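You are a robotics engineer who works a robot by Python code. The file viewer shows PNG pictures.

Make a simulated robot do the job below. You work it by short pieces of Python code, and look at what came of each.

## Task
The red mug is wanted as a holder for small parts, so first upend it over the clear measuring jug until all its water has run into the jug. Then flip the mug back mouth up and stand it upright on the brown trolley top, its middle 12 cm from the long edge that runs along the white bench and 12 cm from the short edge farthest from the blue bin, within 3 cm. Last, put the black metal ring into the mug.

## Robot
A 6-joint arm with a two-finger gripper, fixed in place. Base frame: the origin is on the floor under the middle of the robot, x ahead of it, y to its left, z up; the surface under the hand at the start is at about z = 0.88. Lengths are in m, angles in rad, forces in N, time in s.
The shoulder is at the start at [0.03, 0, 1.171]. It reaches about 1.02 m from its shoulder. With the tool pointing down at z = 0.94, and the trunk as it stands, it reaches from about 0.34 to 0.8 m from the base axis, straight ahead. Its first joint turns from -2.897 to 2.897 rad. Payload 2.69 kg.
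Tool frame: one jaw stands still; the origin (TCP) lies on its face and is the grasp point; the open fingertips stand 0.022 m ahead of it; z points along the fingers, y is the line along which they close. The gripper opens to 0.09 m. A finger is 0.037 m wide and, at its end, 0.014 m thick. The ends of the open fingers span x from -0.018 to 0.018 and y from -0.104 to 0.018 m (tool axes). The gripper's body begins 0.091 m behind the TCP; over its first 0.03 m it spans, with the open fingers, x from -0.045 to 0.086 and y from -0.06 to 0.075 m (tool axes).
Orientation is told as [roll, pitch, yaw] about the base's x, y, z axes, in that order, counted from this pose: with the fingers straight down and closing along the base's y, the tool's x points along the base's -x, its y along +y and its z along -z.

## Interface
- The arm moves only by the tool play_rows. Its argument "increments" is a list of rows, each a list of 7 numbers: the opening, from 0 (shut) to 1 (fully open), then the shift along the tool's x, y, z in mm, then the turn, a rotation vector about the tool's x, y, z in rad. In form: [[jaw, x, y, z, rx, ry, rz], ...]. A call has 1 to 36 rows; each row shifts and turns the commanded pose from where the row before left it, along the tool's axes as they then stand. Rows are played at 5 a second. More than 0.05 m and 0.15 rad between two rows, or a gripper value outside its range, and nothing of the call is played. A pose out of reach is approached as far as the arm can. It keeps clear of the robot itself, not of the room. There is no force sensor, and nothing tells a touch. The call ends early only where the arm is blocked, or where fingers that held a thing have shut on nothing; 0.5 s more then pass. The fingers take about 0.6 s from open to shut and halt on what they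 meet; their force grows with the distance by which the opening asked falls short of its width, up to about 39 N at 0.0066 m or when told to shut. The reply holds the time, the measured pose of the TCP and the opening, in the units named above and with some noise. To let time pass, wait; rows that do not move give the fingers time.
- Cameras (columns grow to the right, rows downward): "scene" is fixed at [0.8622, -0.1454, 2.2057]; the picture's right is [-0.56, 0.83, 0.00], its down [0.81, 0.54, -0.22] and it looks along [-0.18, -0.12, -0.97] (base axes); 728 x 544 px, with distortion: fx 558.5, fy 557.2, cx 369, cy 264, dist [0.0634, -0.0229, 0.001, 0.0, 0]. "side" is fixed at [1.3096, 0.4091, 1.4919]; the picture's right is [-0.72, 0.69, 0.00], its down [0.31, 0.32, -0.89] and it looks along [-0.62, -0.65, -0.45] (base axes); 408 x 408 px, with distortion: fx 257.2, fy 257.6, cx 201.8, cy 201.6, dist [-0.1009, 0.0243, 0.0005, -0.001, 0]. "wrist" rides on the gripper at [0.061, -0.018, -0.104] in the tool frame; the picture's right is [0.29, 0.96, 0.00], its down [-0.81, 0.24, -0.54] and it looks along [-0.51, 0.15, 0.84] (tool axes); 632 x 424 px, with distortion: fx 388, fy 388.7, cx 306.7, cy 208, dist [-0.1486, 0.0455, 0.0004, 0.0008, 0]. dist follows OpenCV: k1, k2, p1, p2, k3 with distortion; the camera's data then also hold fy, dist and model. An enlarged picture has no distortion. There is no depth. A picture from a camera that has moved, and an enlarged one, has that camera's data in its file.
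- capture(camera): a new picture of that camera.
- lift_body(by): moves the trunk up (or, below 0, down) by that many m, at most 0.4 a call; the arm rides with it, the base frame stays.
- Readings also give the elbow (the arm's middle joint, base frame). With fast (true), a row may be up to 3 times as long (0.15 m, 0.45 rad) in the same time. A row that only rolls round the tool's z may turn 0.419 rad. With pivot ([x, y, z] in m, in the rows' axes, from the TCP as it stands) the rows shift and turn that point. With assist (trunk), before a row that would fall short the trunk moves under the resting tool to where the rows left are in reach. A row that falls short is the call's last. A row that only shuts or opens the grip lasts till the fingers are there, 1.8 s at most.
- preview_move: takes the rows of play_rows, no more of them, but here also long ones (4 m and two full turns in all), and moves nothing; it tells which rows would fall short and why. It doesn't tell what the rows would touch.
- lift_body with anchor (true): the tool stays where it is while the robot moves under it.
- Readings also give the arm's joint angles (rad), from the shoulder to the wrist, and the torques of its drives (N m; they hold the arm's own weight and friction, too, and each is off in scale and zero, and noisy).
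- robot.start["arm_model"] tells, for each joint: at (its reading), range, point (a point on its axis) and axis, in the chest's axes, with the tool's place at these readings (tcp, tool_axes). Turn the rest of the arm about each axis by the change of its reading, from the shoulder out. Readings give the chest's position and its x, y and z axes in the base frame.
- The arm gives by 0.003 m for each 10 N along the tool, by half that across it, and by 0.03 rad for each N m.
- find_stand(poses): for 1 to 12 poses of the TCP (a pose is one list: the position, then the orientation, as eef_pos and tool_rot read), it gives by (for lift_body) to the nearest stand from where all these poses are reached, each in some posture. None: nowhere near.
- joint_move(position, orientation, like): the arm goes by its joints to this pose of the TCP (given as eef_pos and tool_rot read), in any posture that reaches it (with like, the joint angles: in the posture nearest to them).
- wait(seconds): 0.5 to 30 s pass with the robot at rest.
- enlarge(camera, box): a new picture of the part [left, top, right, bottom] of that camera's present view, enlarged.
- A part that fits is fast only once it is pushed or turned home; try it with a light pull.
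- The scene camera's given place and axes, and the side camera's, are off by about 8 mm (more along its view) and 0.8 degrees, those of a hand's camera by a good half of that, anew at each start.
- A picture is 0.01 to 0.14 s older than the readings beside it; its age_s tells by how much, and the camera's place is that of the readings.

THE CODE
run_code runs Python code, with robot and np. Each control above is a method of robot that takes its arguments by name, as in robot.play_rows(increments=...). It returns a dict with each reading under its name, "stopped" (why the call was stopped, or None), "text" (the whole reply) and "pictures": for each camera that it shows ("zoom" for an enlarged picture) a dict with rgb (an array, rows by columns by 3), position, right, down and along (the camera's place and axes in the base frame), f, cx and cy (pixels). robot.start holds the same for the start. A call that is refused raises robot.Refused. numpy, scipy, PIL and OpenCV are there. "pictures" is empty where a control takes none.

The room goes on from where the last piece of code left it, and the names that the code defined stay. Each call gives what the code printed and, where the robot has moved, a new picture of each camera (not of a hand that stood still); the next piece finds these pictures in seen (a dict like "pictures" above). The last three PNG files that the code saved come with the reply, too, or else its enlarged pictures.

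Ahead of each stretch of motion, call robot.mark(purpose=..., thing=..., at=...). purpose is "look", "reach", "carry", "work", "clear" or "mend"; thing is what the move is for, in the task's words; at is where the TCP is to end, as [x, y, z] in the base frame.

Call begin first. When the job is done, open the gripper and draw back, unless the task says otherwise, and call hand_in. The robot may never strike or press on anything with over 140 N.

Request:
begin()

```text
The code runs in /workdir/runs/start0.
t: 0.0
eef_pos: [0.5644, 0.089, 1.4011]
tool_rot: [0.0, 0.002, 0.0]
gripper_width: 0.0901
joint angles: [-0.166, 0.346, 0.0, 1.058, 0.0, 1.737, 0.166]
joint torques: [-1.65, -21.67, -0.08, -9.51, -0.01, -0.13, 0.26]
elbow: [0.2055, 0.0301, 1.5384]
trunk travel left (down, up): [-0.24, 0.3]
chest position: [0.0026, 0.0008, 1.1698]
chest axes: [[1.0, 0.0, -0.0028], [0.0, 1.0, -0.0004], [0.0028, 0.0004, 1.0]]
at 0 s; pictures: scene, wrist, side
```

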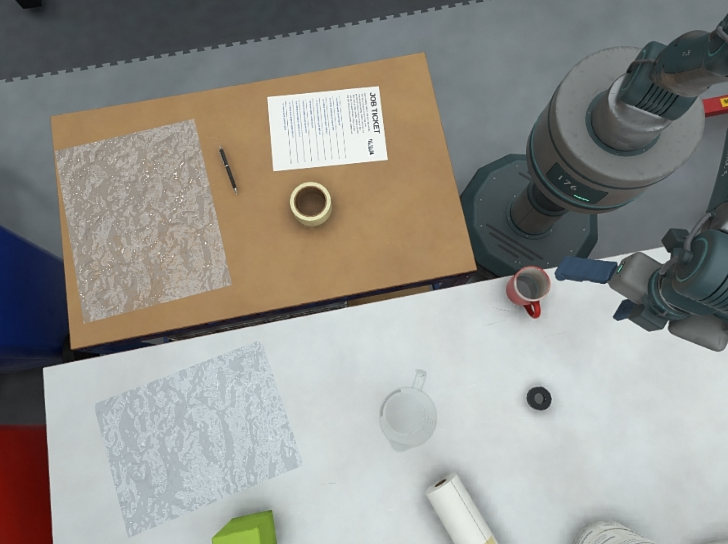

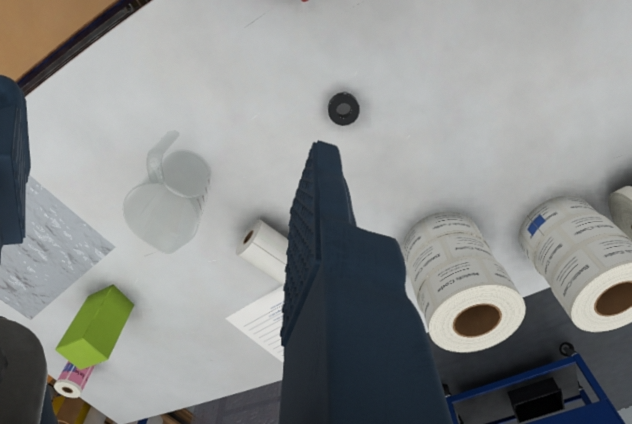

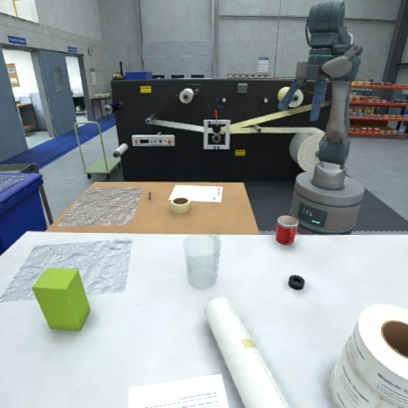

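```python
import pprint
s=robot.start
for k,v in s.items():
    if k!='pictures': print(k, v)
for k,v in s['pictures'].items():
    print(k,{a:b for a,b in v.items() if a!='rgb'})
r=robot.enlarge(camera='scene',box=[480,250,580,330]); z1=r['pictures']['zoom']; print(r['text']); print({a:b for a,b in z1.items() if a!='rgb'}, z1['rgb'].shape)
r=robot.enlarge(camera='side',box=[250,195,320,265]); z2=r['pictures']['zoom']
r=robot.enlarge(camera='side',box=[165,220,240,295]); z3=r['pictures']['zoom']
```

```text
stopped None
text t: 0.0
eef_pos: [0.5644, 0.089, 1.4011]
tool_rot: [0.0, 0.002, 0.0]
gripper_width: 0.0901
joint angles: [-0.166, 0.346, 0.0, 1.058, 0.0, 1.737, 0.166]
joint torques: [-1.65, -21.67, -0.08, -9.51, -0.01, -0.13, 0.26]
elbow: [0.2055, 0.0301, 1.5384]
trunk travel left (down, up): [-0.24, 0.3]
chest position: [0.0026, 0.0008, 1.1698]
chest axes: [[1.0, 0.0, -0.0028], [0.0, 1.0, -0.0004], [0.0028, 0.0004, 1.0]]
t 0.0
eef_pos [0.5644, 0.089, 1.4011]
tool_rot [0.0, 0.002, 0.0]
gripper_width 0.0901
joint angles [-0.166, 0.346, 0.0, 1.058, 0.0, 1.737, 0.166]
joint torques [-1.65, -21.67, -0.08, -9.51, -0.01, -0.13, 0.26]
elbow [0.2055, 0.0301, 1.5384]
trunk travel left (down, up) [-0.24, 0.3]
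chest position [0.0026, 0.0008, 1.1698]
chest axes [[1.0, 0.0, -0.0028], [0.0, 1.0, -0.0004], [0.0028, 0.0004, 1.0]]
arm_model {'at': [-0.16511, 0.34558, 0.0, 1.05819, -0.00052, 1.73625, 0.16511], 'range': [[-2.86234, 2.86234], [-1.46608, 2.05949], [0.0, 0.0], [0.03491, 2.56563], [-2.86234, 2.86234], [-2.00713, 2.00713], [-3.00197, 3.00197]], 'point': [[0.0272, -0.0004, -0.1724], [0.0267, -0.0004, 0.0007], [0.067, 0.0063, 0.1154], [0.1979, 0.0281, 0.3695], [0.3078, 0.0464, 0.4287], [0.5553, 0.0877, 0.4717], [0.5556, 0.0877, 0.4017]], 'axis': [[0.0028, 0.0004, -1.0], [-0.1644, 0.9864, -0.0001], [0.0, 0.0, 0.0], [-0.1644, 0.9864, -0.0001], [0.9722, 0.162, 0.1691], [-0.1643, 0.9864, -0.0005], [0.0044, 0.0002, -1.0]], 'slides': [False, False, False, False, False, False, False], 'tcp': [0.5563, 0.0877, 0.2337], 'tool_axes': [[-1.0, 0.0001, -0.0044], [0.0001, 1.0, 0.0002], [0.0044, 0.0002, -1.0]]}
scene {'position': array([ 0.8622, -0.1454,  2.2057]), 'right': array([-0.5575,  0.8302,  0.    ]), 'down': array([ 0.8093,  0.5435, -0.2227]), 'along': array([-0.1849, -0.1242, -0.9749]), 'f': 558.5, 'cx': 369.0, 'cy': 264.0, 'fy': 557.2, 'dist': array([ 0.0634, -0.0229,  0.001 ,  0.    ,  0.    ]), 'model': 'radial', 'age_s': 0.05}
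wrist {'position': array([0.5025, 0.0717, 1.5038]), 'right': array([-2.881e-01,  9.576e-01,  5.000e-04]), 'down': array([0.8096, 0.2433, 0.5341]), 'along': array([ 0.5114,  0.1543, -0.8454]), 'f': 388.0, 'cx': 306.7, 'cy': 208.0, 'fy': 388.7, 'dist': array([-0.1486,  0.0455,  0.0004,  0.0008,  0.    ]), 'model': 'radial', 'age_s': 0.034}
side {'position': array([1.3096, 0.4091, 1.4919]), 'right': array([-0.7244,  0.6894,  0.    ]), 'down': array([ 0.3088,  0.3245, -0.8941]), 'along': array([-0.6164, -0.6476, -0.448 ]), 'f': 257.2, 'cx': 201.8, 'cy': 201.6, 'fy': 257.6, 'dist': array([-0.1009,  0.0243,  0.0005, -0.001 ,  0.    ]), 'model': 'radial', 'age_s': 0.097}
6.79 times; it has an f, cx and cy of its own
{'position': array([ 0.8622, -0.1454,  2.2057]), 'right': array([-0.5575,  0.8302,  0.    ]), 'down': array([ 0.8093,  0.5435, -0.2227]), 'along': array([-0.1849, -0.1242, -0.9749]), 'f': 3792.9, 'cx': -722.3, 'cy': 95.1, 'age_s': 0.05} (543, 728, 3)
at 0 s; pictures: 002_zoom.png, 003_zoom.png, 004_zoom.png
```

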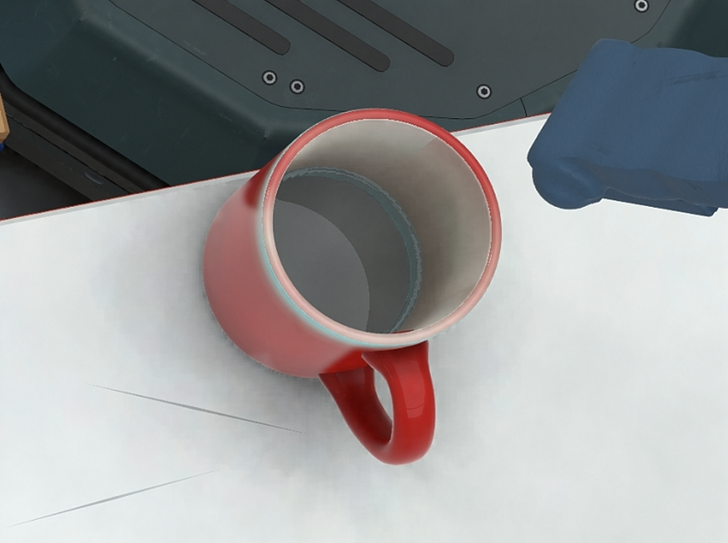

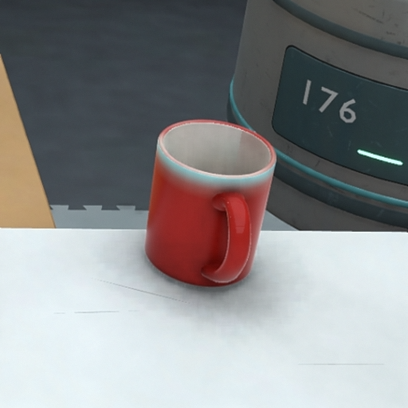

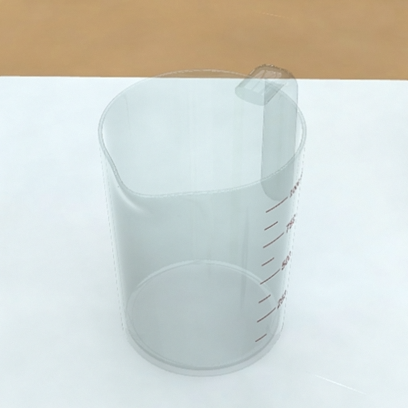

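```python
r=robot.enlarge(camera='scene',box=[350,365,470,455]); z4=r['pictures']['zoom']
r=robot.enlarge(camera='scene',box=[490,360,590,435]); z5=r['pictures']['zoom']
r=robot.enlarge(camera='side',box=[270,256,322,308]); z6=r['pictures']['zoom']
```

```text
at 0 s; pictures: 005_zoom.png, 006_zoom.png, 007_zoom.png
```

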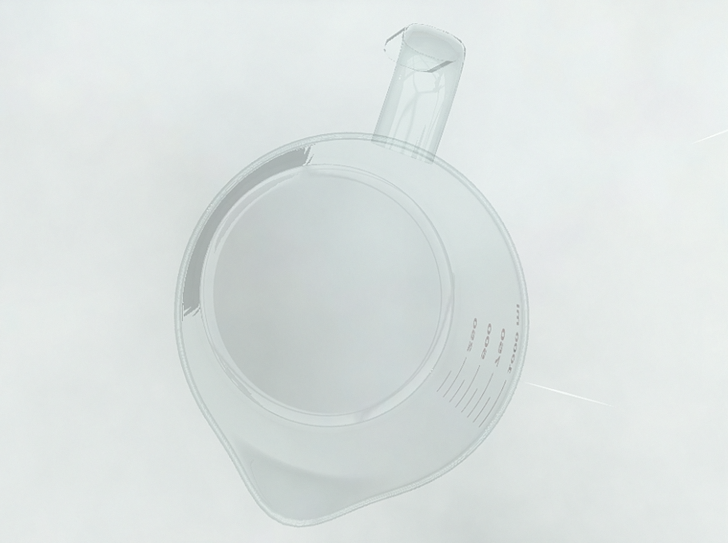

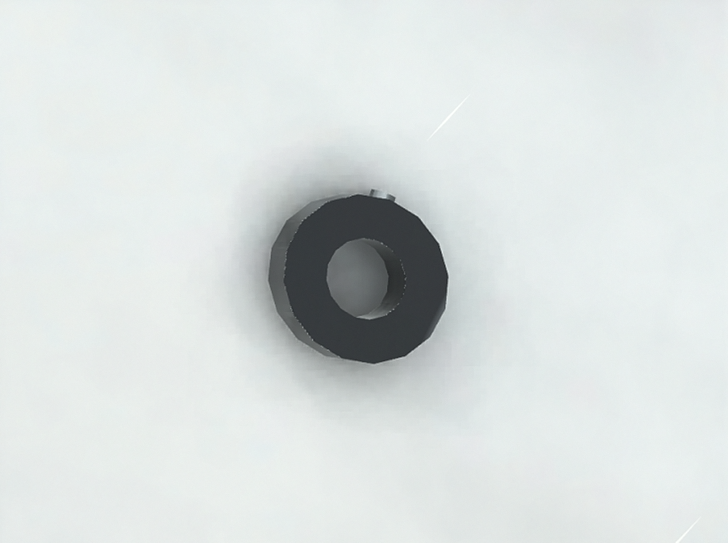

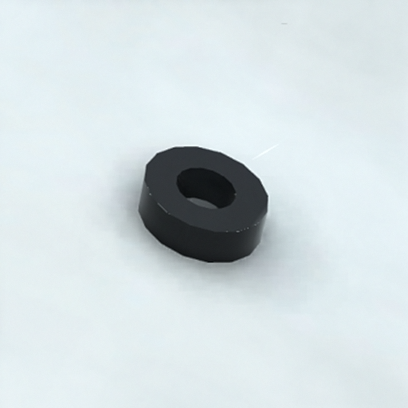

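```python
r=robot.enlarge(camera='wrist',box=[70,120,280,260]); z7=r['pictures']['zoom']
r=robot.enlarge(camera='wrist',box=[290,72,398,144]); z8=r['pictures']['zoom']
r=robot.enlarge(camera='side',box=[250,0,380,130]); z9=r['pictures']['zoom']
```

```text
at 0 s; pictures: 008_zoom.png, 009_zoom.png, 010_zoom.png
```

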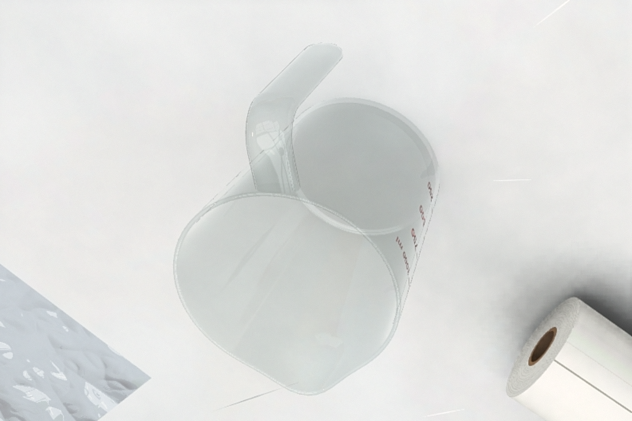

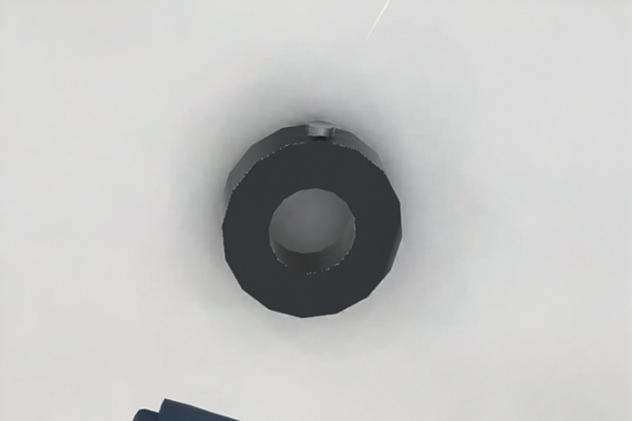

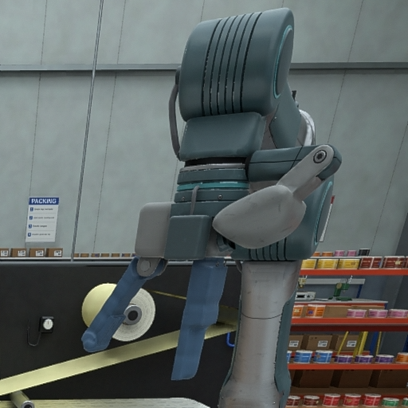

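```python
r=robot.enlarge(camera='scene',box=[260,75,400,180]); z10=r['pictures']['zoom']
r=robot.enlarge(camera='scene',box=[380,210,520,315]); z11=r['pictures']['zoom']
r=robot.enlarge(camera='side',box=[190,160,290,260]); z12=r['pictures']['zoom']
```

```text
at 0 s; pictures: 011_zoom.png, 012_zoom.png, 013_zoom.png
```

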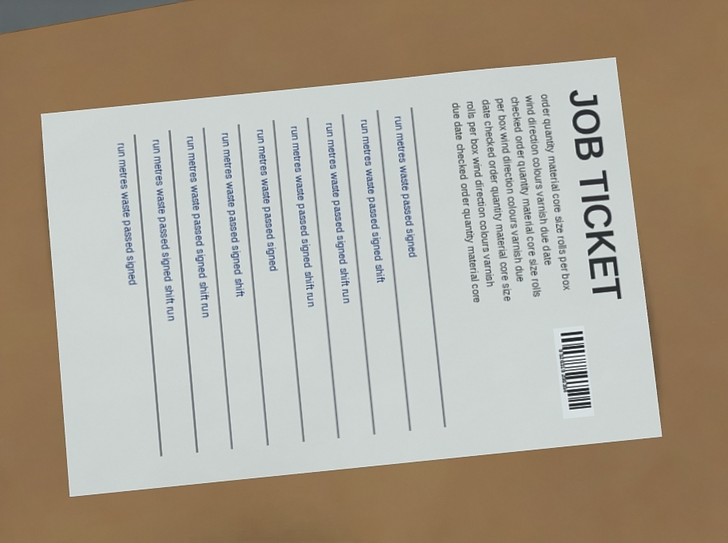

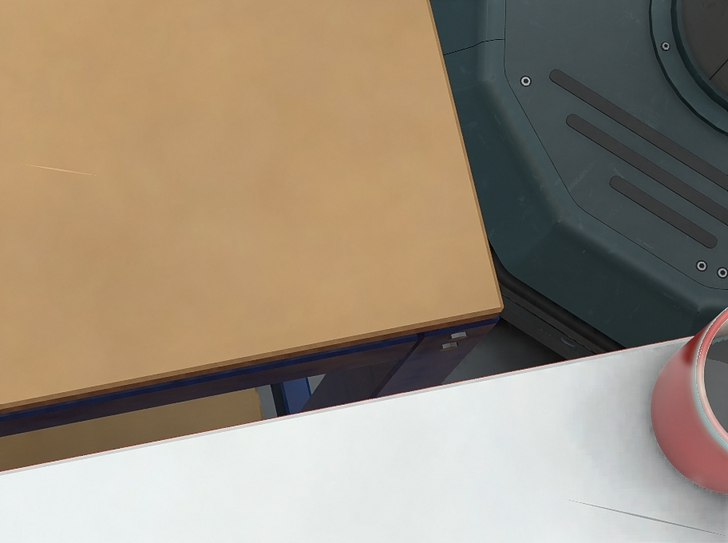

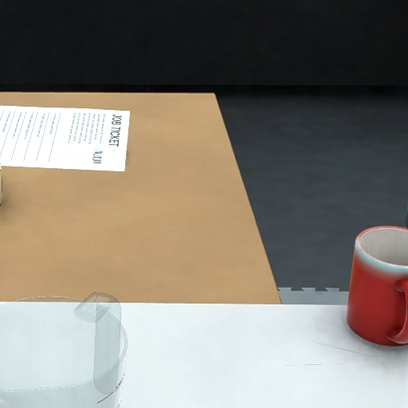

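```python
import cv2
from scipy.spatial.transform import Rotation as Rot
from scipy.optimize import least_squares
from PIL import Image, ImageDraw
S0=robot.start['pictures']
def Rcam(c): return np.array([c['right'],c['down'],c['along']]).T
def Kof(c): return np.array([[c['f'],0,c['cx']],[0,c.get('fy',c['f']),c['cy']],[0,0,1.]])
def nrm(c,uv):
    d=c.get('dist',None)
    d=np.zeros(5) if d is None else np.array(d,float)
    return cv2.undistortPoints(np.array(uv,float).reshape(-1,1,2),Kof(c),d).reshape(-1,2)
def ray(c,uv):
    x=nrm(c,uv)[0]
    d=Rcam(c)@np.array([x[0],x[1],1]); return np.array(c['position'],float),d/np.linalg.norm(d)
def onz(c,uv,z):
    p,d=ray(c,uv); return p+d*(z-p[2])/d[2]
def proj(c,P):
    P=np.atleast_2d(P); Q=(P-c['position'])@Rcam(c)
    d=c.get('dist',None); d=np.zeros(5) if d is None else np.array(d,float)
    return cv2.projectPoints(Q.reshape(-1,1,3),np.zeros(3),np.zeros(3),Kof(c),d)[0].reshape(-1,2)
def tri(*obs):
    A=np.zeros((3,3));b=np.zeros(3);rs=[]
    for c,uv in obs:
        p,d=ray(c,uv);M=np.eye(3)-np.outer(d,d);A+=M;b+=M@p;rs.append((p,M))
    X=np.linalg.solve(A,b)
    return X.round(4),[round(float(np.linalg.norm(M@(X-p))),4) for p,M in rs]
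print('ring top',tri((z5,(366,279)),(z6,(206,187)),(z8,(312,230))))
print('ring top s/w',tri((z5,(366,279)),(z8,(312,230))),tri((z6,(206,187)),(z8,(312,230))))
print('mug rim',tri((z1,(381,227)),(z2,(216,150))))
print('jug spout',tri((z4,(294,525)),(z3,(124,190)),(z7,(311,394))))
print('jug bottom',tri((z4,(327,295)),(z3,(203,318)),(z7,(364,166))))
print('trolley far corner',tri((S0['scene'],(424,53)),(z12,(215,93))))
print('ticket',tri((z10,(616,58)),(z12,(130,110))),tri((z10,(662,436)),(z12,(125,171))))
print('trolley far corner2',tri((S0['scene'],(51,116)),(S0['side'],(94,182))))
print('bench corner',tri((S0['scene'],(43,367)),(S0['side'],(27,232))))
for n in ['scene','side','wrist']:
    im=Image.fromarray(S0[n]['rgb']); im=im.resize((im.width*2,im.height*2),Image.LANCZOS); im.save(f'big_{n}.png')
```

```text
ring top (array([0.6667, 0.1809, 0.9084]), [0.0073, 0.0043, 0.0055])
ring top s/w (array([0.6637, 0.1766, 0.9335]), [0.003, 0.003]) (array([0.6721, 0.1823, 0.9089]), [0.0021, 0.0021])
mug rim (array([0.4657, 0.0216, 0.9757]), [0.0042, 0.0042])
jug spout (array([ 0.9328, -0.0329,  1.031 ]), [0.007, 0.0082, 0.0045])
jug bottom (array([ 0.8641, -0.0503,  0.8867]), [0.0066, 0.0041, 0.0056])
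trolley far corner (array([ 0.0417, -0.5233,  0.8547]), [0.0043, 0.0043])
ticket (array([ 0.192 , -0.5706,  0.8547]), [0.0053, 0.0053]) (array([ 0.3511, -0.436 ,  0.8523]), [0.0044, 0.0044])
trolley far corner2 (array([ 0.7418, -1.2287,  0.848 ]), [0.0059, 0.0059])
bench corner (array([ 1.2351, -0.8053,  0.8721]), [0.0045, 0.0045])
at 0 s; pictures: big_scene.png, big_side.png, big_wrist.png
```

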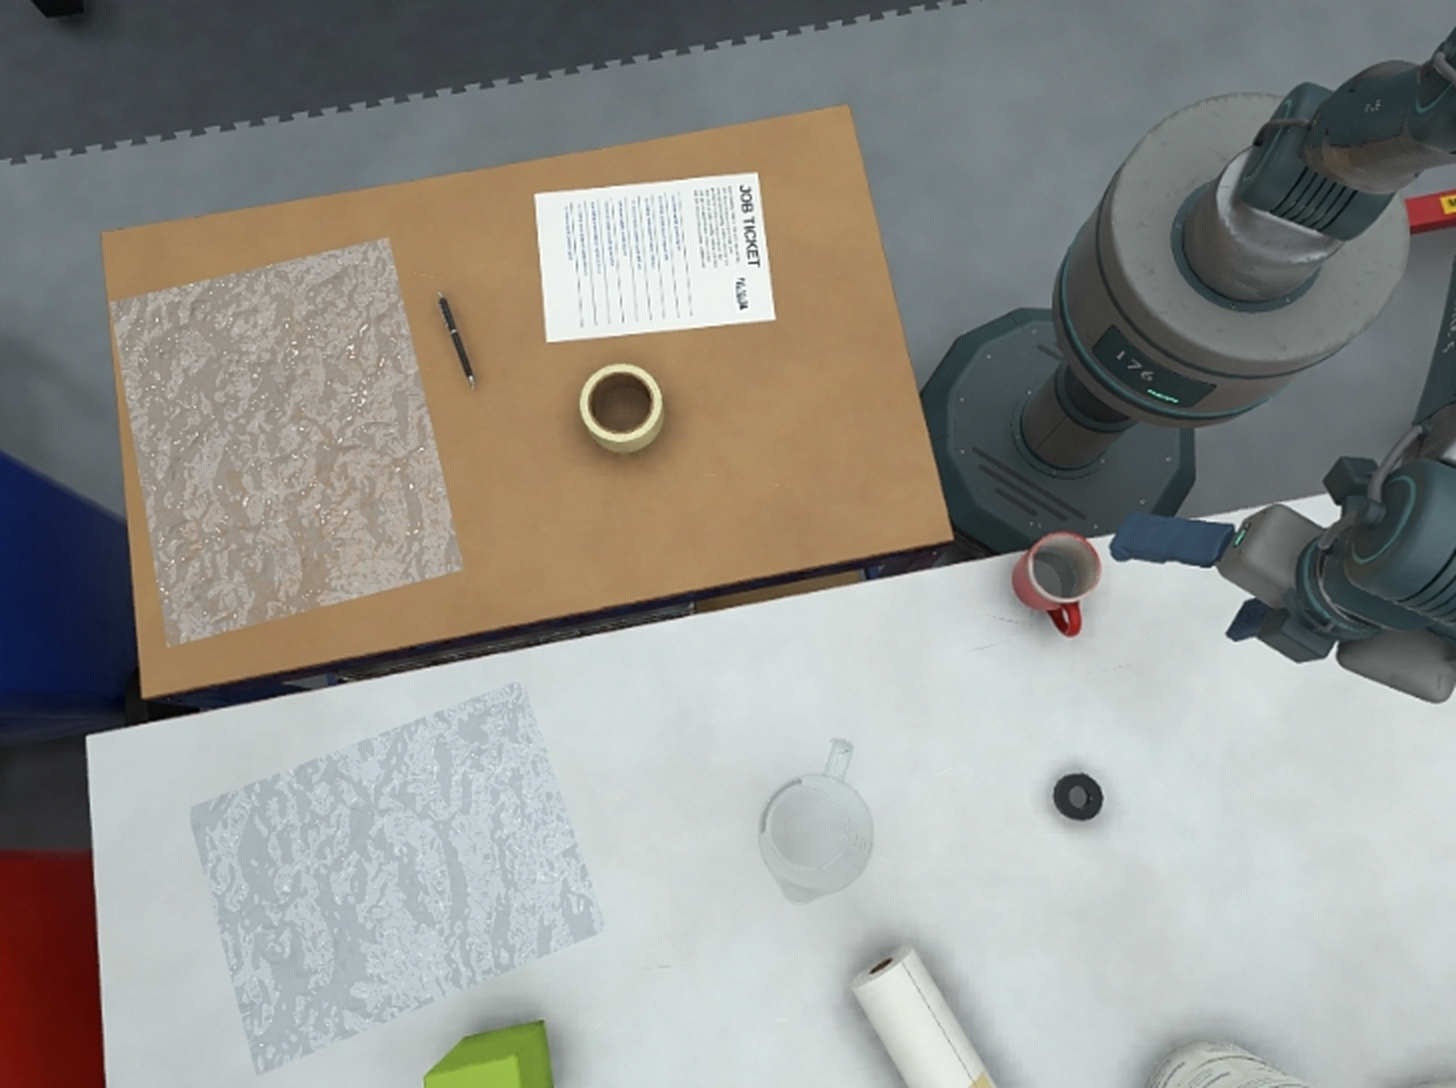

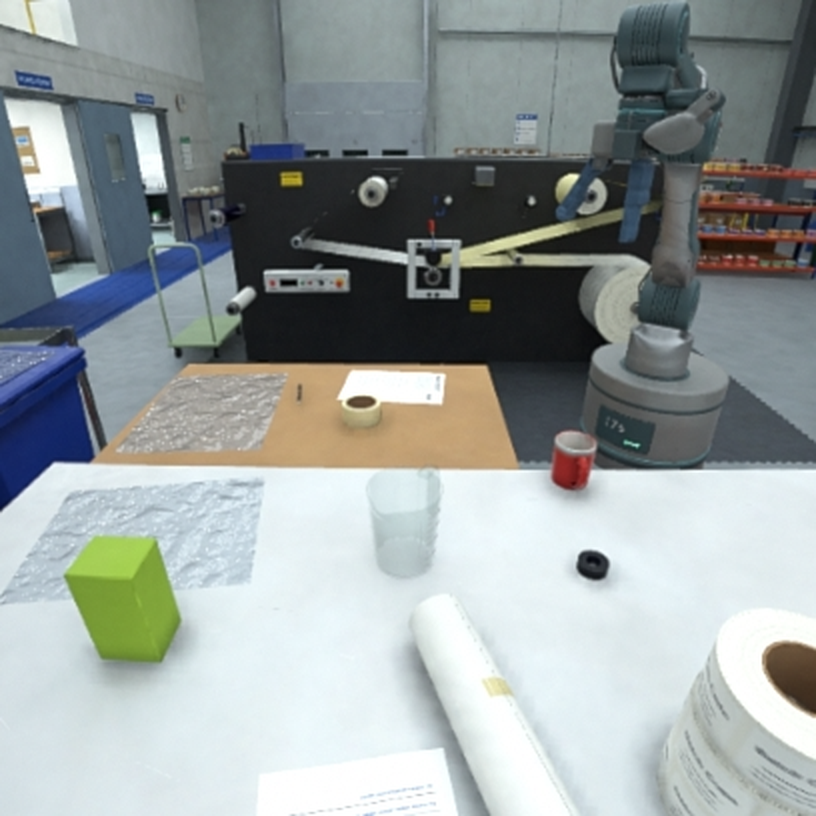

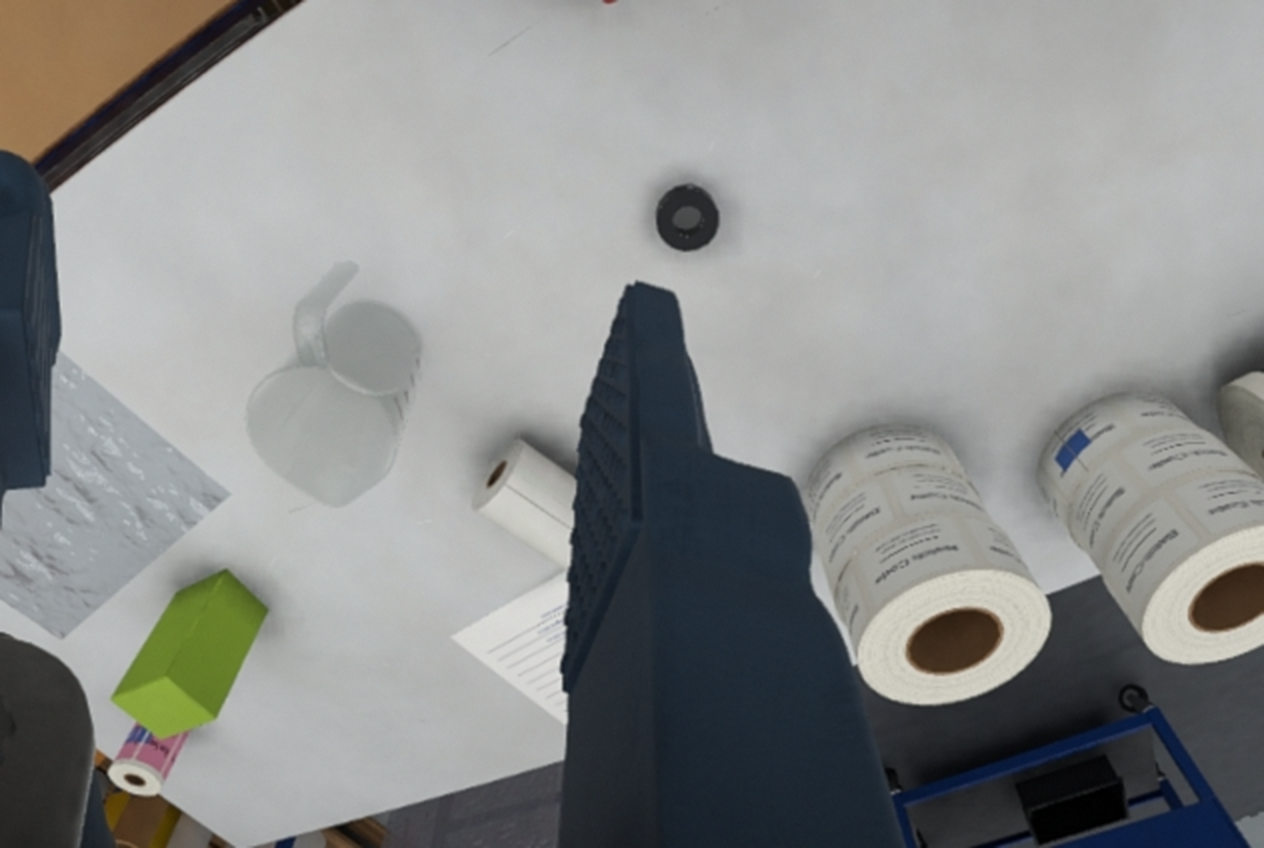

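```python
SZ={'scene':(728,544),'side':(408,408),'wrist':(632,424)}
def zoom_at(cam,uv,k=6,base=None):
    W,H=SZ[cam]; w,h=W/k,H/k
    l=min(max(uv[0]-w/2,0),W-w); t=min(max(uv[1]-h/2,0),H-h)
    z=robot.enlarge(camera=cam,box=[int(l),int(t),int(l+w),int(t+h)])['pictures']['zoom']
    return z
def mosaic(items,name,base=None,half=60,sc=2,cols=5):
    base=base or S0
    out=[];tiles=[]
    for lab,cam,uv in items:
        z=zoom_at(cam,uv)
        p,d=ray(base[cam],uv); c=proj(z,p+d)[0]
        x0,y0=int(round(c[0]))-half,int(round(c[1]))-half
        im=Image.fromarray(z['rgb']).crop((x0,y0,x0+2*half,y0+2*half)).resize((2*half*sc,2*half*sc),Image.BICUBIC)
        dr=ImageDraw.Draw(im); dr.text((3,3),f'{len(out)} {lab} {cam}',fill=(255,0,255)); dr.rectangle((0,0,im.width-1,im.height-1),outline=(255,0,255))
        m=half*sc
        dr.line((m-4,m,m+4,m),fill=(255,0,0)); dr.line((m,m-4,m,m+4),fill=(255,0,0))
        out.append((lab,cam,z,x0,y0)); tiles.append(im)
    T=2*half*sc; rows=(len(tiles)+cols-1)//cols
    M=Image.new('RGB',(cols*T,rows*T))
    for i,t in enumerate(tiles): M.paste(t,((i%cols)*T,(i//cols)*T))
    M.save(name)
    def get(i,X,Y):
        lab,cam,z,x0,y0=out[i]
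        return lab,cam,z,(x0+(X-(i%cols)*T+.5)/sc-.5,y0+(Y-(i//cols)*T+.5)/sc-.5)
    return get
items=[('foilA','scene',(302,466)),('foilA','side',(125,292)),('foilA','wrist',(115,247)),
('foilB','scene',(128,538)),('foilB','wrist',(31,319)),
('foilC','scene',(260,341)),('foilC','side',(132,239)),
('foilD','scene',(95,403)),('foilD','side',(35,245)),
('boxT','scene',(272,510)),('boxT','side',(78,269)),('boxT','wrist',(108,359)),
('bc','scene',(43,367)),('bc','side',(27,232)),
('tf2','scene',(51,116)),('tf2','side',(94,182)),
('tf','scene',(424,53)),('tf','side',(243,183)),
('paper','side',(221,375)),('paper','wrist',(226,318))]
g1=mosaic(items,'m1.png')
```

```text
at 0 s; pictures: m1.png
```

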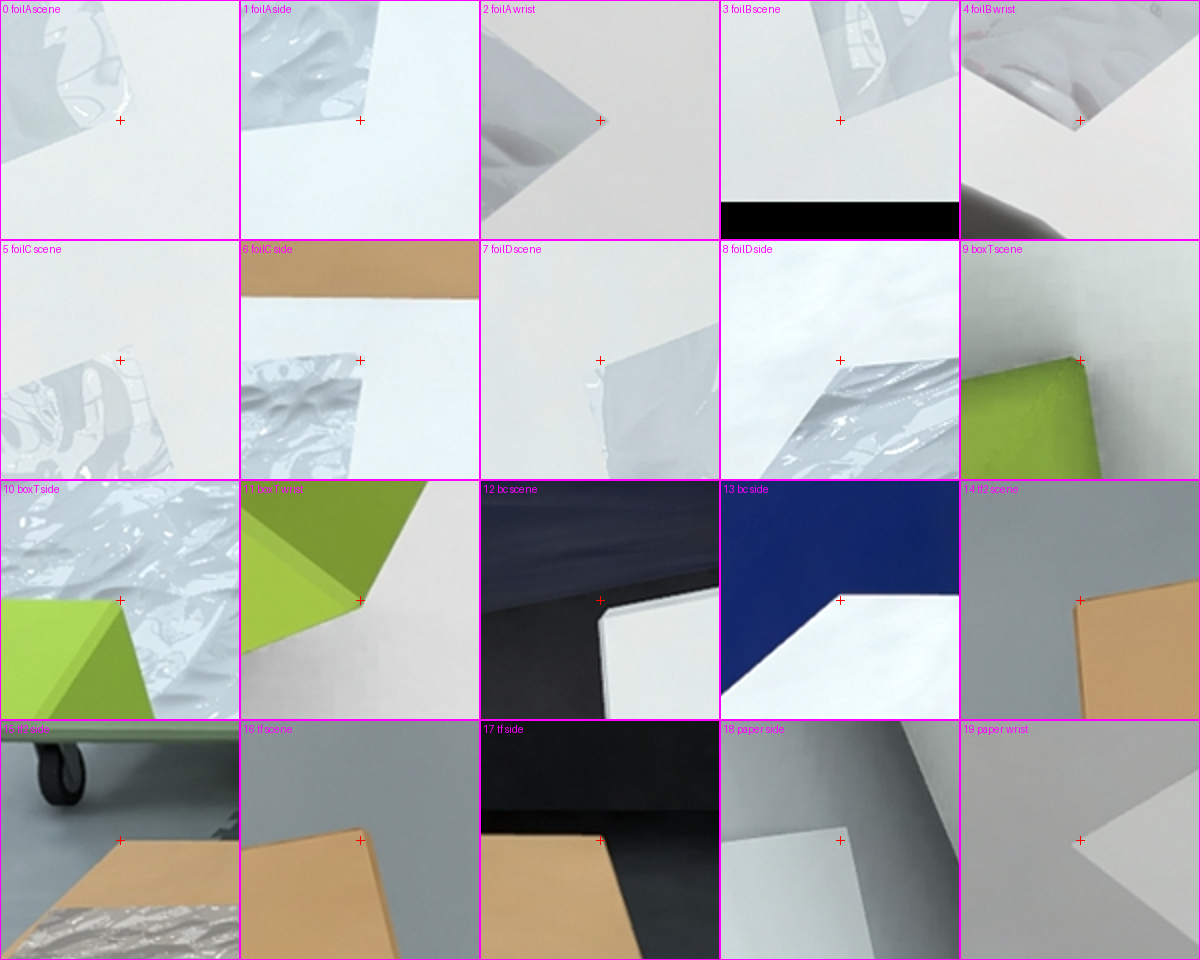

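```python
z13=robot.enlarge(camera='scene',box=[545,225,705,345])['pictures']['zoom']
z14=robot.enlarge(camera='side',box=[270,60,340,130])['pictures']['zoom']
z15=robot.enlarge(camera='scene',box=[450,40,728,290])['pictures']['zoom']
```

```text
at 0 s; pictures: 034_zoom.png, 035_zoom.png, 036_zoom.png
```

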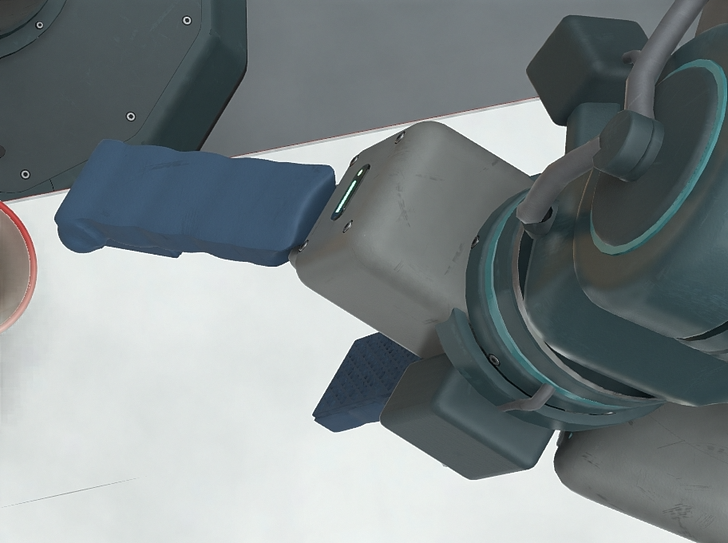

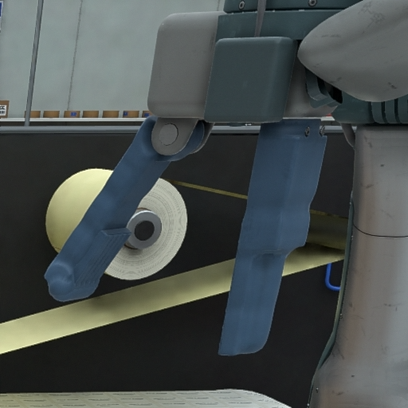

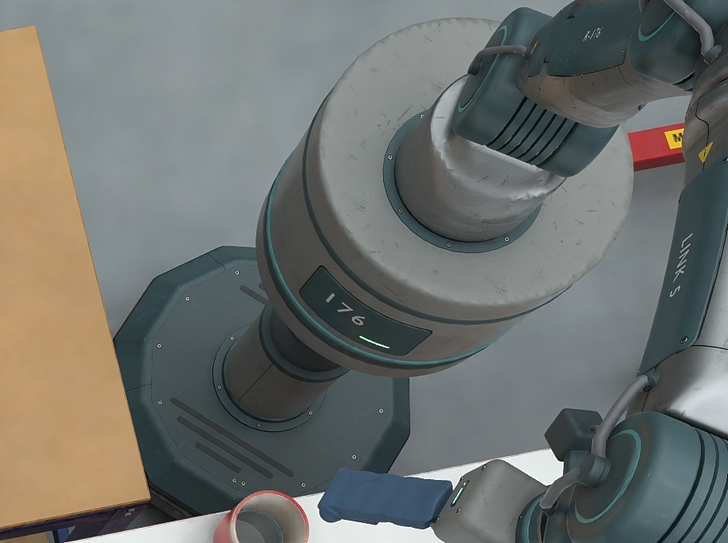

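```python
z16=robot.enlarge(camera='side',box=[272,72,312,112])['pictures']['zoom']
z17=robot.enlarge(camera='wrist',box=[0,60,300,262])['pictures']['zoom']
z18=robot.enlarge(camera='wrist',box=[170,130,500,352])['pictures']['zoom']
def bright(z,name,g=0.6,sc=2):
    a=(255*(z['rgb']/255.)**g).astype(np.uint8); im=Image.fromarray(a); im.resize((int(im.width*sc),int(im.height*sc)),Image.BICUBIC).save(name)
bright(z14,'a.png',0.7,2.5);bright(z17,'b.png');bright(z18,'c.png')
```

```text
at 0 s; pictures: a.png, b.png, c.png
```

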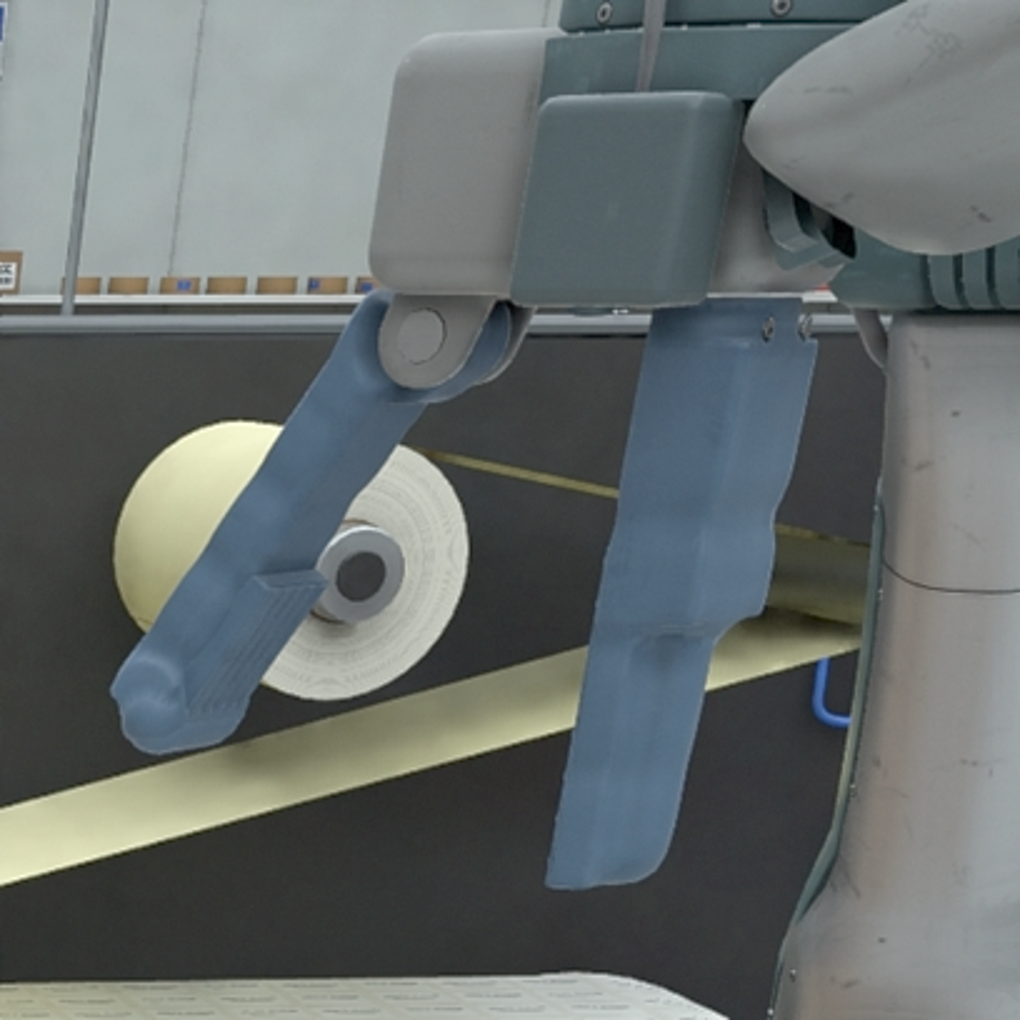

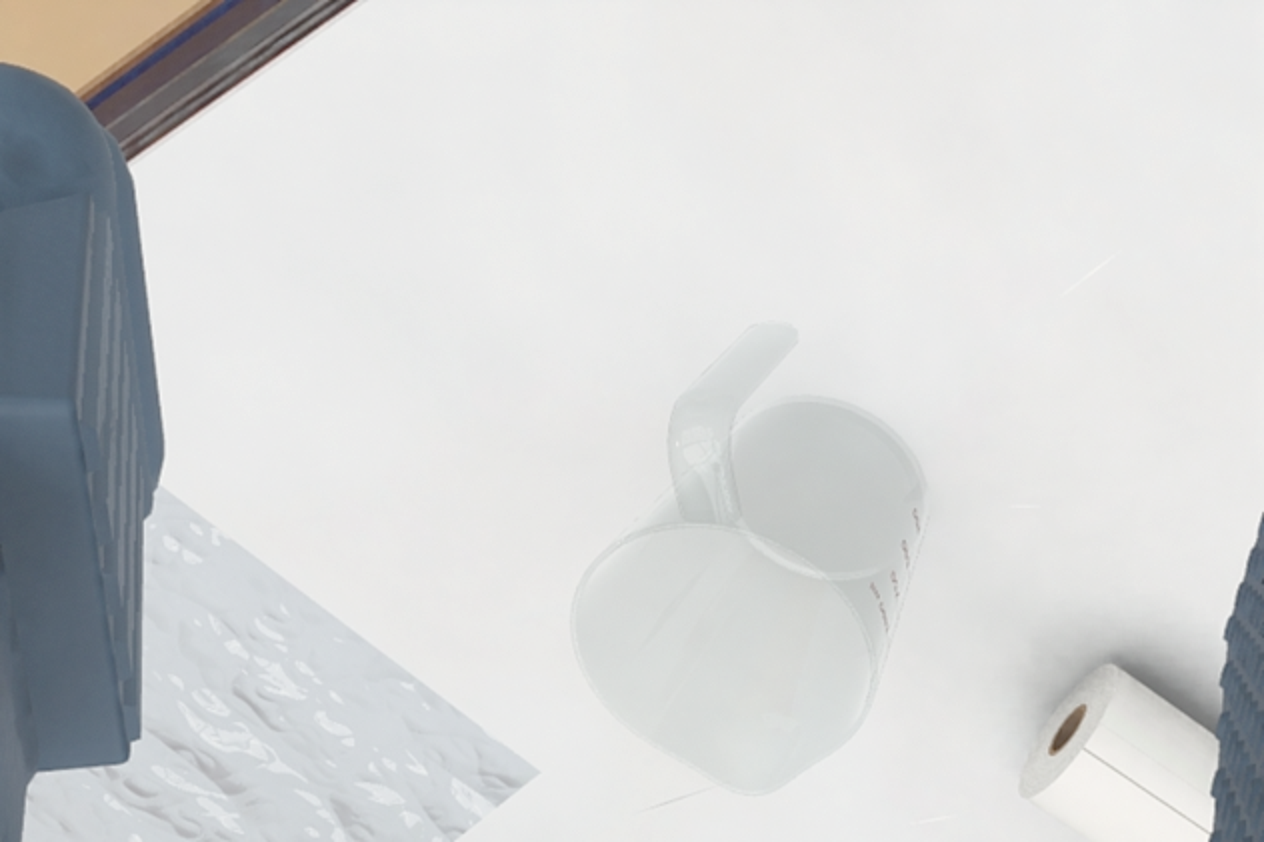

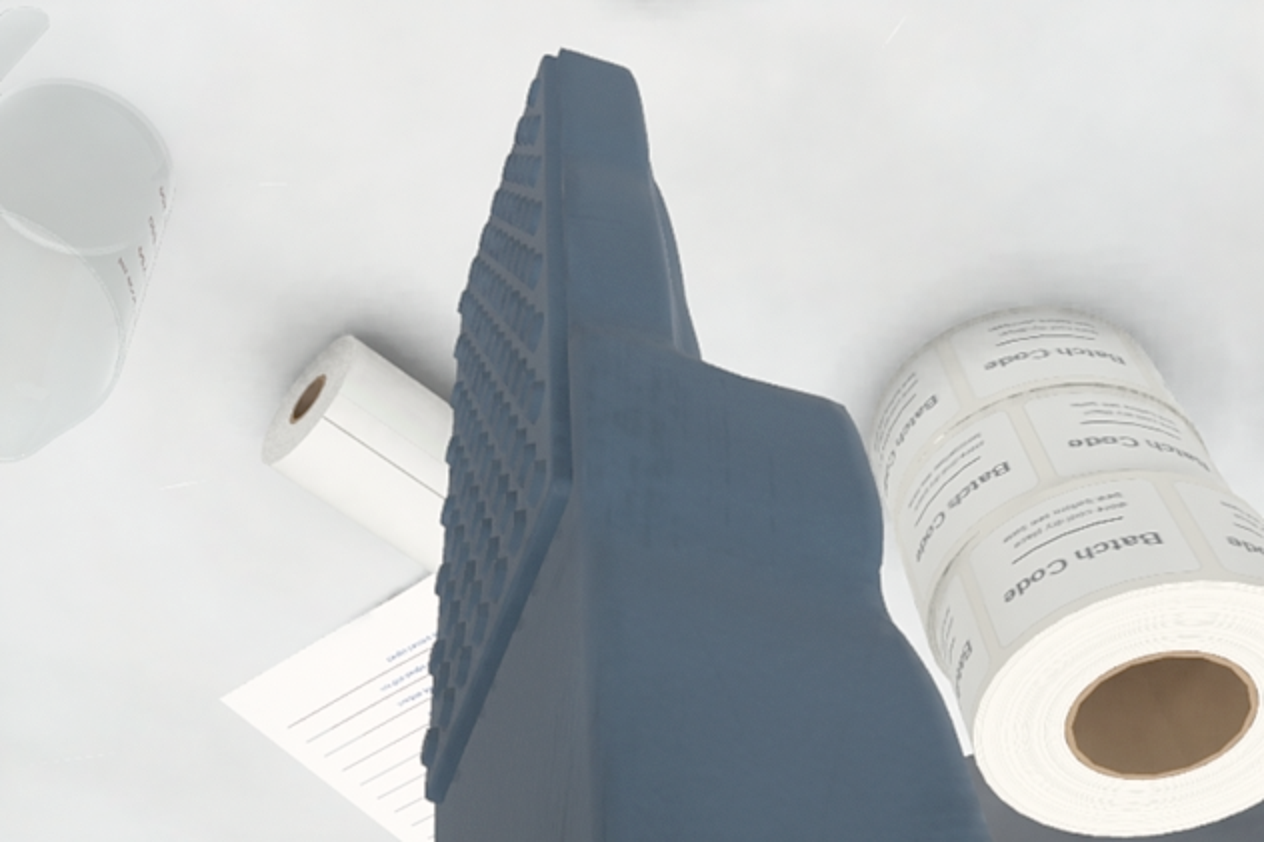

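```python
R0=np.diag([-1.,1,-1])
def Rtool(rpy): return Rot.from_euler('xyz',rpy).as_matrix()@R0
def rpy_of(R): return Rot.from_matrix(R@R0.T).as_euler('xyz')
pts={}
def addp(lab,cam,z,uv): pts.setdefault(lab,[]).append((cam,z,uv))
for i,XY in {0:(139,109),1:(363,117),2:(609,121),3:(843,119),4:(1075,131),5:(130,344),6:(364,351),7:(582,373),8:(838,368),12:(601,613),13:(839,594),14:(1076,603),15:(119,840),16:(364,829),17:(602,835),18:(847,827),19:(1072,845)}.items():
    addp(*g1(i,*XY))
addp('ring','scene',z5,(366,279));addp('ring','side',z6,(206,187));addp('ring','wrist',z8,(312,230))
addp('tk1','scene',z10,(616,58));addp('tk1','side',z12,(130,110));addp('tk2','scene',z10,(662,436));addp('tk2','side',z12,(125,171))
addp('tip','scene',z13,(313,417));addp('tip','side',z14,(546/2.5,886/2.5))
circ={'mugrim':[('scene',z1,[(380,108),(440,124),(480,165),(502,230),(488,288),(450,326),(300,137)]),('side',z2,[(157,143),(200,120),(277,158),(250,130),(170,126)])],
'mugin':[('scene',z1,[(380,119),(491,232),(385,335),(272,222)]),('side',z2,[(163,143),(271,157),(205,123),(228,175)])],
'jugrim':[('scene',z4,[(350,132),(174,305),(529,315),(225,183),(478,186),(190,385),(500,412)]),('side',z3,[(98,127),(200,69),(308,130),(265,180)]),('wrist',z7,[(173,262),(262,193),(401,295),(200,210),(360,232)])],
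'jugbot':[('scene',z4,[(327,164),(200,295),(330,426),(455,295)]),('side',z3,[(203,376),(125,320),(282,320)]),('wrist',z7,[(355,97),(440,175),(375,235)])],
'col':[('scene',z15,[(212,372),(270,431),(228,412),(310,414),(226,333)])],
'j1':[('scene',z15,[(383,172),(470,252),(400,220),(530,222),(405,122)])]}
plane={'foilA':0,'foilB':0,'foilC':0,'foilD':0,'bc':0,'paper':0,'tf':1,'tf2':1,'tk1':1,'tk2':1}
known={'tip':(np.array(s['eef_pos'])+Rtool(s['tool_rot'])@np.array([-0.016,0.0,0.022]),0.002)}
cams=['scene','side','wrist']
def corr(c,cam,x):
    k=cams.index(cam); d=x[6*k:6*k+6]; R=Rcam(c); U,_,V=np.linalg.svd(R); R=U@V
    R2=R@Rot.from_rotvec(d[3:]).as_matrix()
    c2=dict(c); c2['position']=np.array(c['position'])+R@d[:3]; c2['right'],c2['down'],c2['along']=R2.T; return c2
cinit={'mugrim':[.466,.022,.975,.04],'mugin':[.466,.022,.975,.037],'jugrim':[.864,-.05,1.03,.06],'jugbot':[.864,-.05,.885,.05],'col':[0,0,.06,.09],'j1':[.03,0,1.0,.07]}
extra=[]
def run_ba(verbose=True):
    pl=list(pts);cl=list(circ)
    x0=np.concatenate([np.zeros(18),[.88,.853]]+[tri(*[(z,uv) for _,z,uv in pts[l]])[0] if len(pts[l])>1 else known[l][0] for l in pl]+[cinit[l] for l in cl])
    def unpack(x):
        P={l:x[20+3*i:23+3*i] for i,l in enumerate(pl)};o=20+3*len(pl)
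        C={l:x[o+4*i:o+4*i+4] for i,l in enumerate(cl)};return P,C
    def res(x,rep=False):
        P,C=unpack(x);r=[]
        for k,f in enumerate([1,1,.55]):
            r+=list(x[6*k:6*k+6]/(f*np.array([.005,.005,.008,.008,.008,.008])))
        r.append((x[18]-.88)/.004)
        for l in pl:
            for cam,z,uv in pts[l]:
                p,d=ray(corr(z,cam,x),uv); v=P[l]-p; e=v-d*(v@d); r+=list(e/(0.0004+0.0003*np.linalg.norm(v)))
                if rep: print(l,cam,round(np.linalg.norm(e)*1000,1),end='; ')
            if l in plane: r.append((P[l][2]-x[18+plane[l]])/.001)
            if l in known: r+=list((P[l]-known[l][0])/known[l][1])
        for l in cl:
            c=C[l]
            for cam,z,uvs in circ[l]:
                cc=corr(z,cam,x); es=[np.linalg.norm(onz(cc,uv,c[2])[:2]-c[:2])-c[3] for uv in uvs]
                r+=[e/(.001 if l not in('col','j1') else .002) for e in es]
                if rep: print(l,cam,np.round(np.array(es)*1000,1))
        r+=list((C['mugrim'][:3]-C['mugin'][:3])/.0007)+list((C['jugrim'][:2]-C['jugbot'][:2])/.001)+[(C['jugbot'][2]-x[18]-.002)/.002]
        r+=list(C['col'][:2]/.003)+[(C['col'][2]-.08)/.08]+list((C['j1'][:2]-[.0295,0.0003])/.002)+[(C['j1'][2]-.997)/.01]
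        for f in extra: r+=list(f(x,P,C))
        return np.array(r)
    so=least_squares(res,x0,x_scale=0.01); x=so.x; P,C=unpack(x)
    sd=np.sqrt(np.diag(np.linalg.inv(so.jac.T@so.jac))); sP,sC=unpack(sd)
    if verbose:
        res(x,True); print('cost',so.cost); print(x[:18].reshape(3,6).round(4)); print('planes',x[18:20].round(4),sd[18:20].round(4))
        for l in pl: print(l,P[l].round(4),sP[l].round(4))
        for l in cl: print(l,C[l].round(4),sC[l].round(4))
    return x,P,C
X,P,C=run_ba()
def circle3(c,r,n=80): 
    t=np.linspace(0,2*np.pi,n); return np.c_[c[0]+r*np.cos(t),c[1]+r*np.sin(t),np.full(n,c[2])]
def overlay(z,cam,curves,name,sc=2):
    cc=corr(z,cam,X); im=Image.fromarray(z['rgb']); im=im.resize((int(im.width*sc),int(im.height*sc)),Image.BICUBIC); dr=ImageDraw.Draw(im)
    for cu in curves:
        for u,v in (proj(cc,cu)+.5)*sc-.5: dr.ellipse((u-1,v-1,u+1,v+1),fill=(0,255,0))
    im.save(name)
m=C['mugrim']
cur=[circle3(m,m[3]),circle3([m[0],m[1],X[18]],m[3])]
overlay(z1,'scene',cur,'a.png',1.5);overlay(z2,'side',cur,'b.png')
```

```text
foilA scene 7.2; foilA side 10.2; foilA wrist 9.3; foilB scene 15.1; foilB wrist 13.4; foilC scene 3.0; foilC side 2.7; foilD scene 1.7; foilD side 1.4; bc scene 0.9; bc side 0.8; tf2 scene 10.6; tf2 side 11.1; tf scene 6.6; tf side 6.7; paper side 29.3; paper wrist 36.8; ring scene 13.9; ring side 13.4; ring wrist 9.3; tk1 scene 5.8; tk1 side 5.9; tk2 scene 2.8; tk2 side 2.7; tip scene 0.6; tip side 2.4; mugrim scene [-0.3  2.2  2.4  2.3  1.2 -0.6 -4. ]
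mugrim side [ 2.3  0.2 -4.9 -1.5  0.7]
mugin scene [ 0.5  3.5 -0.  -3.6]
mugin side [ 3.3 -3.8  0.   0.2]
jugrim scene [-1.4 -0.7 -0.2 -1.  -0.3 -0.8 -0.9]
jugrim side [ 11.    2.1 -11.9  -6.9]
jugrim wrist [-5.1 -0.9 13.3 -3.5  7.2]
jugbot scene [-2.1 -7.  -0.6  4.2]
jugbot side [ -2.8   9.5 -11.4]
jugbot wrist [ 6.3  7.9 -4.1]
col scene [-4.4  3.1  0.4  1.2 -0.2]
j1 scene [-4.3  4.   1.9  3.7 -5.3]
cost 7620.868774579346
[[ 0.0253  0.0457  0.2156  0.0406  0.0461 -0.0121]
 [ 0.0232 -0.0394  0.1975  0.0148  0.0531  0.0032]
 [ 0.0056  0.0044  0.0057  0.1001 -0.0088 -0.0888]]
planes [0.9944 0.9671] [0.0026 0.0039]
foilA [ 0.9512 -0.1333  0.9884] [0.0029 0.0022 0.0026]
foilB [ 1.1853 -0.2863  0.9953] [0.0041 0.0031 0.0027]
foilC [ 0.82   -0.3182  0.9921] [0.0027 0.0026 0.0027]
foilD [ 1.0572 -0.4803  0.9942] [0.0036 0.0038 0.0027]
bc [ 1.0548 -0.5859  0.9945] [0.0037 0.0043 0.0027]
tf2 [ 0.6833 -0.9075  0.9704] [0.0038 0.006  0.0039]
tf [ 0.133  -0.3985  0.9656] [0.0047 0.0027 0.0041]
paper [0.9664 0.1212 1.0134] [0.0028 0.0021 0.0025]
ring [0.6136 0.1378 0.973 ] [0.002  0.0016 0.0028]
tk1 [ 0.257  -0.4323  0.9667] [0.0041 0.0029 0.004 ]
tk2 [ 0.3859 -0.3287  0.9659] [0.0032 0.0024 0.0037]
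tip [0.5846 0.0665 1.3662] [0.0016 0.0014 0.0016]
mugrim [0.4808 0.0185 1.0545 0.0326] [0.0021 0.0013 0.0025 0.0004]
mugin [0.4805 0.0183 1.0548 0.0284] [0.0021 0.0013 0.0025 0.0004]
jugrim [ 0.788  -0.0412  1.0929  0.0458] [0.0022 0.0017 0.0021 0.0004]
jugbot [ 0.783  -0.0434  0.9778  0.0382] [0.0023 0.0017 0.0027 0.0004]
col [0.0019 0.015  0.3441 0.0835] [0.003  0.0022 0.0115 0.0013]
j1 [0.0339 0.0144 0.9602 0.0771] [0.0019 0.0015 0.0052 0.0011]
at 0 s; pictures: a.png, b.png
```

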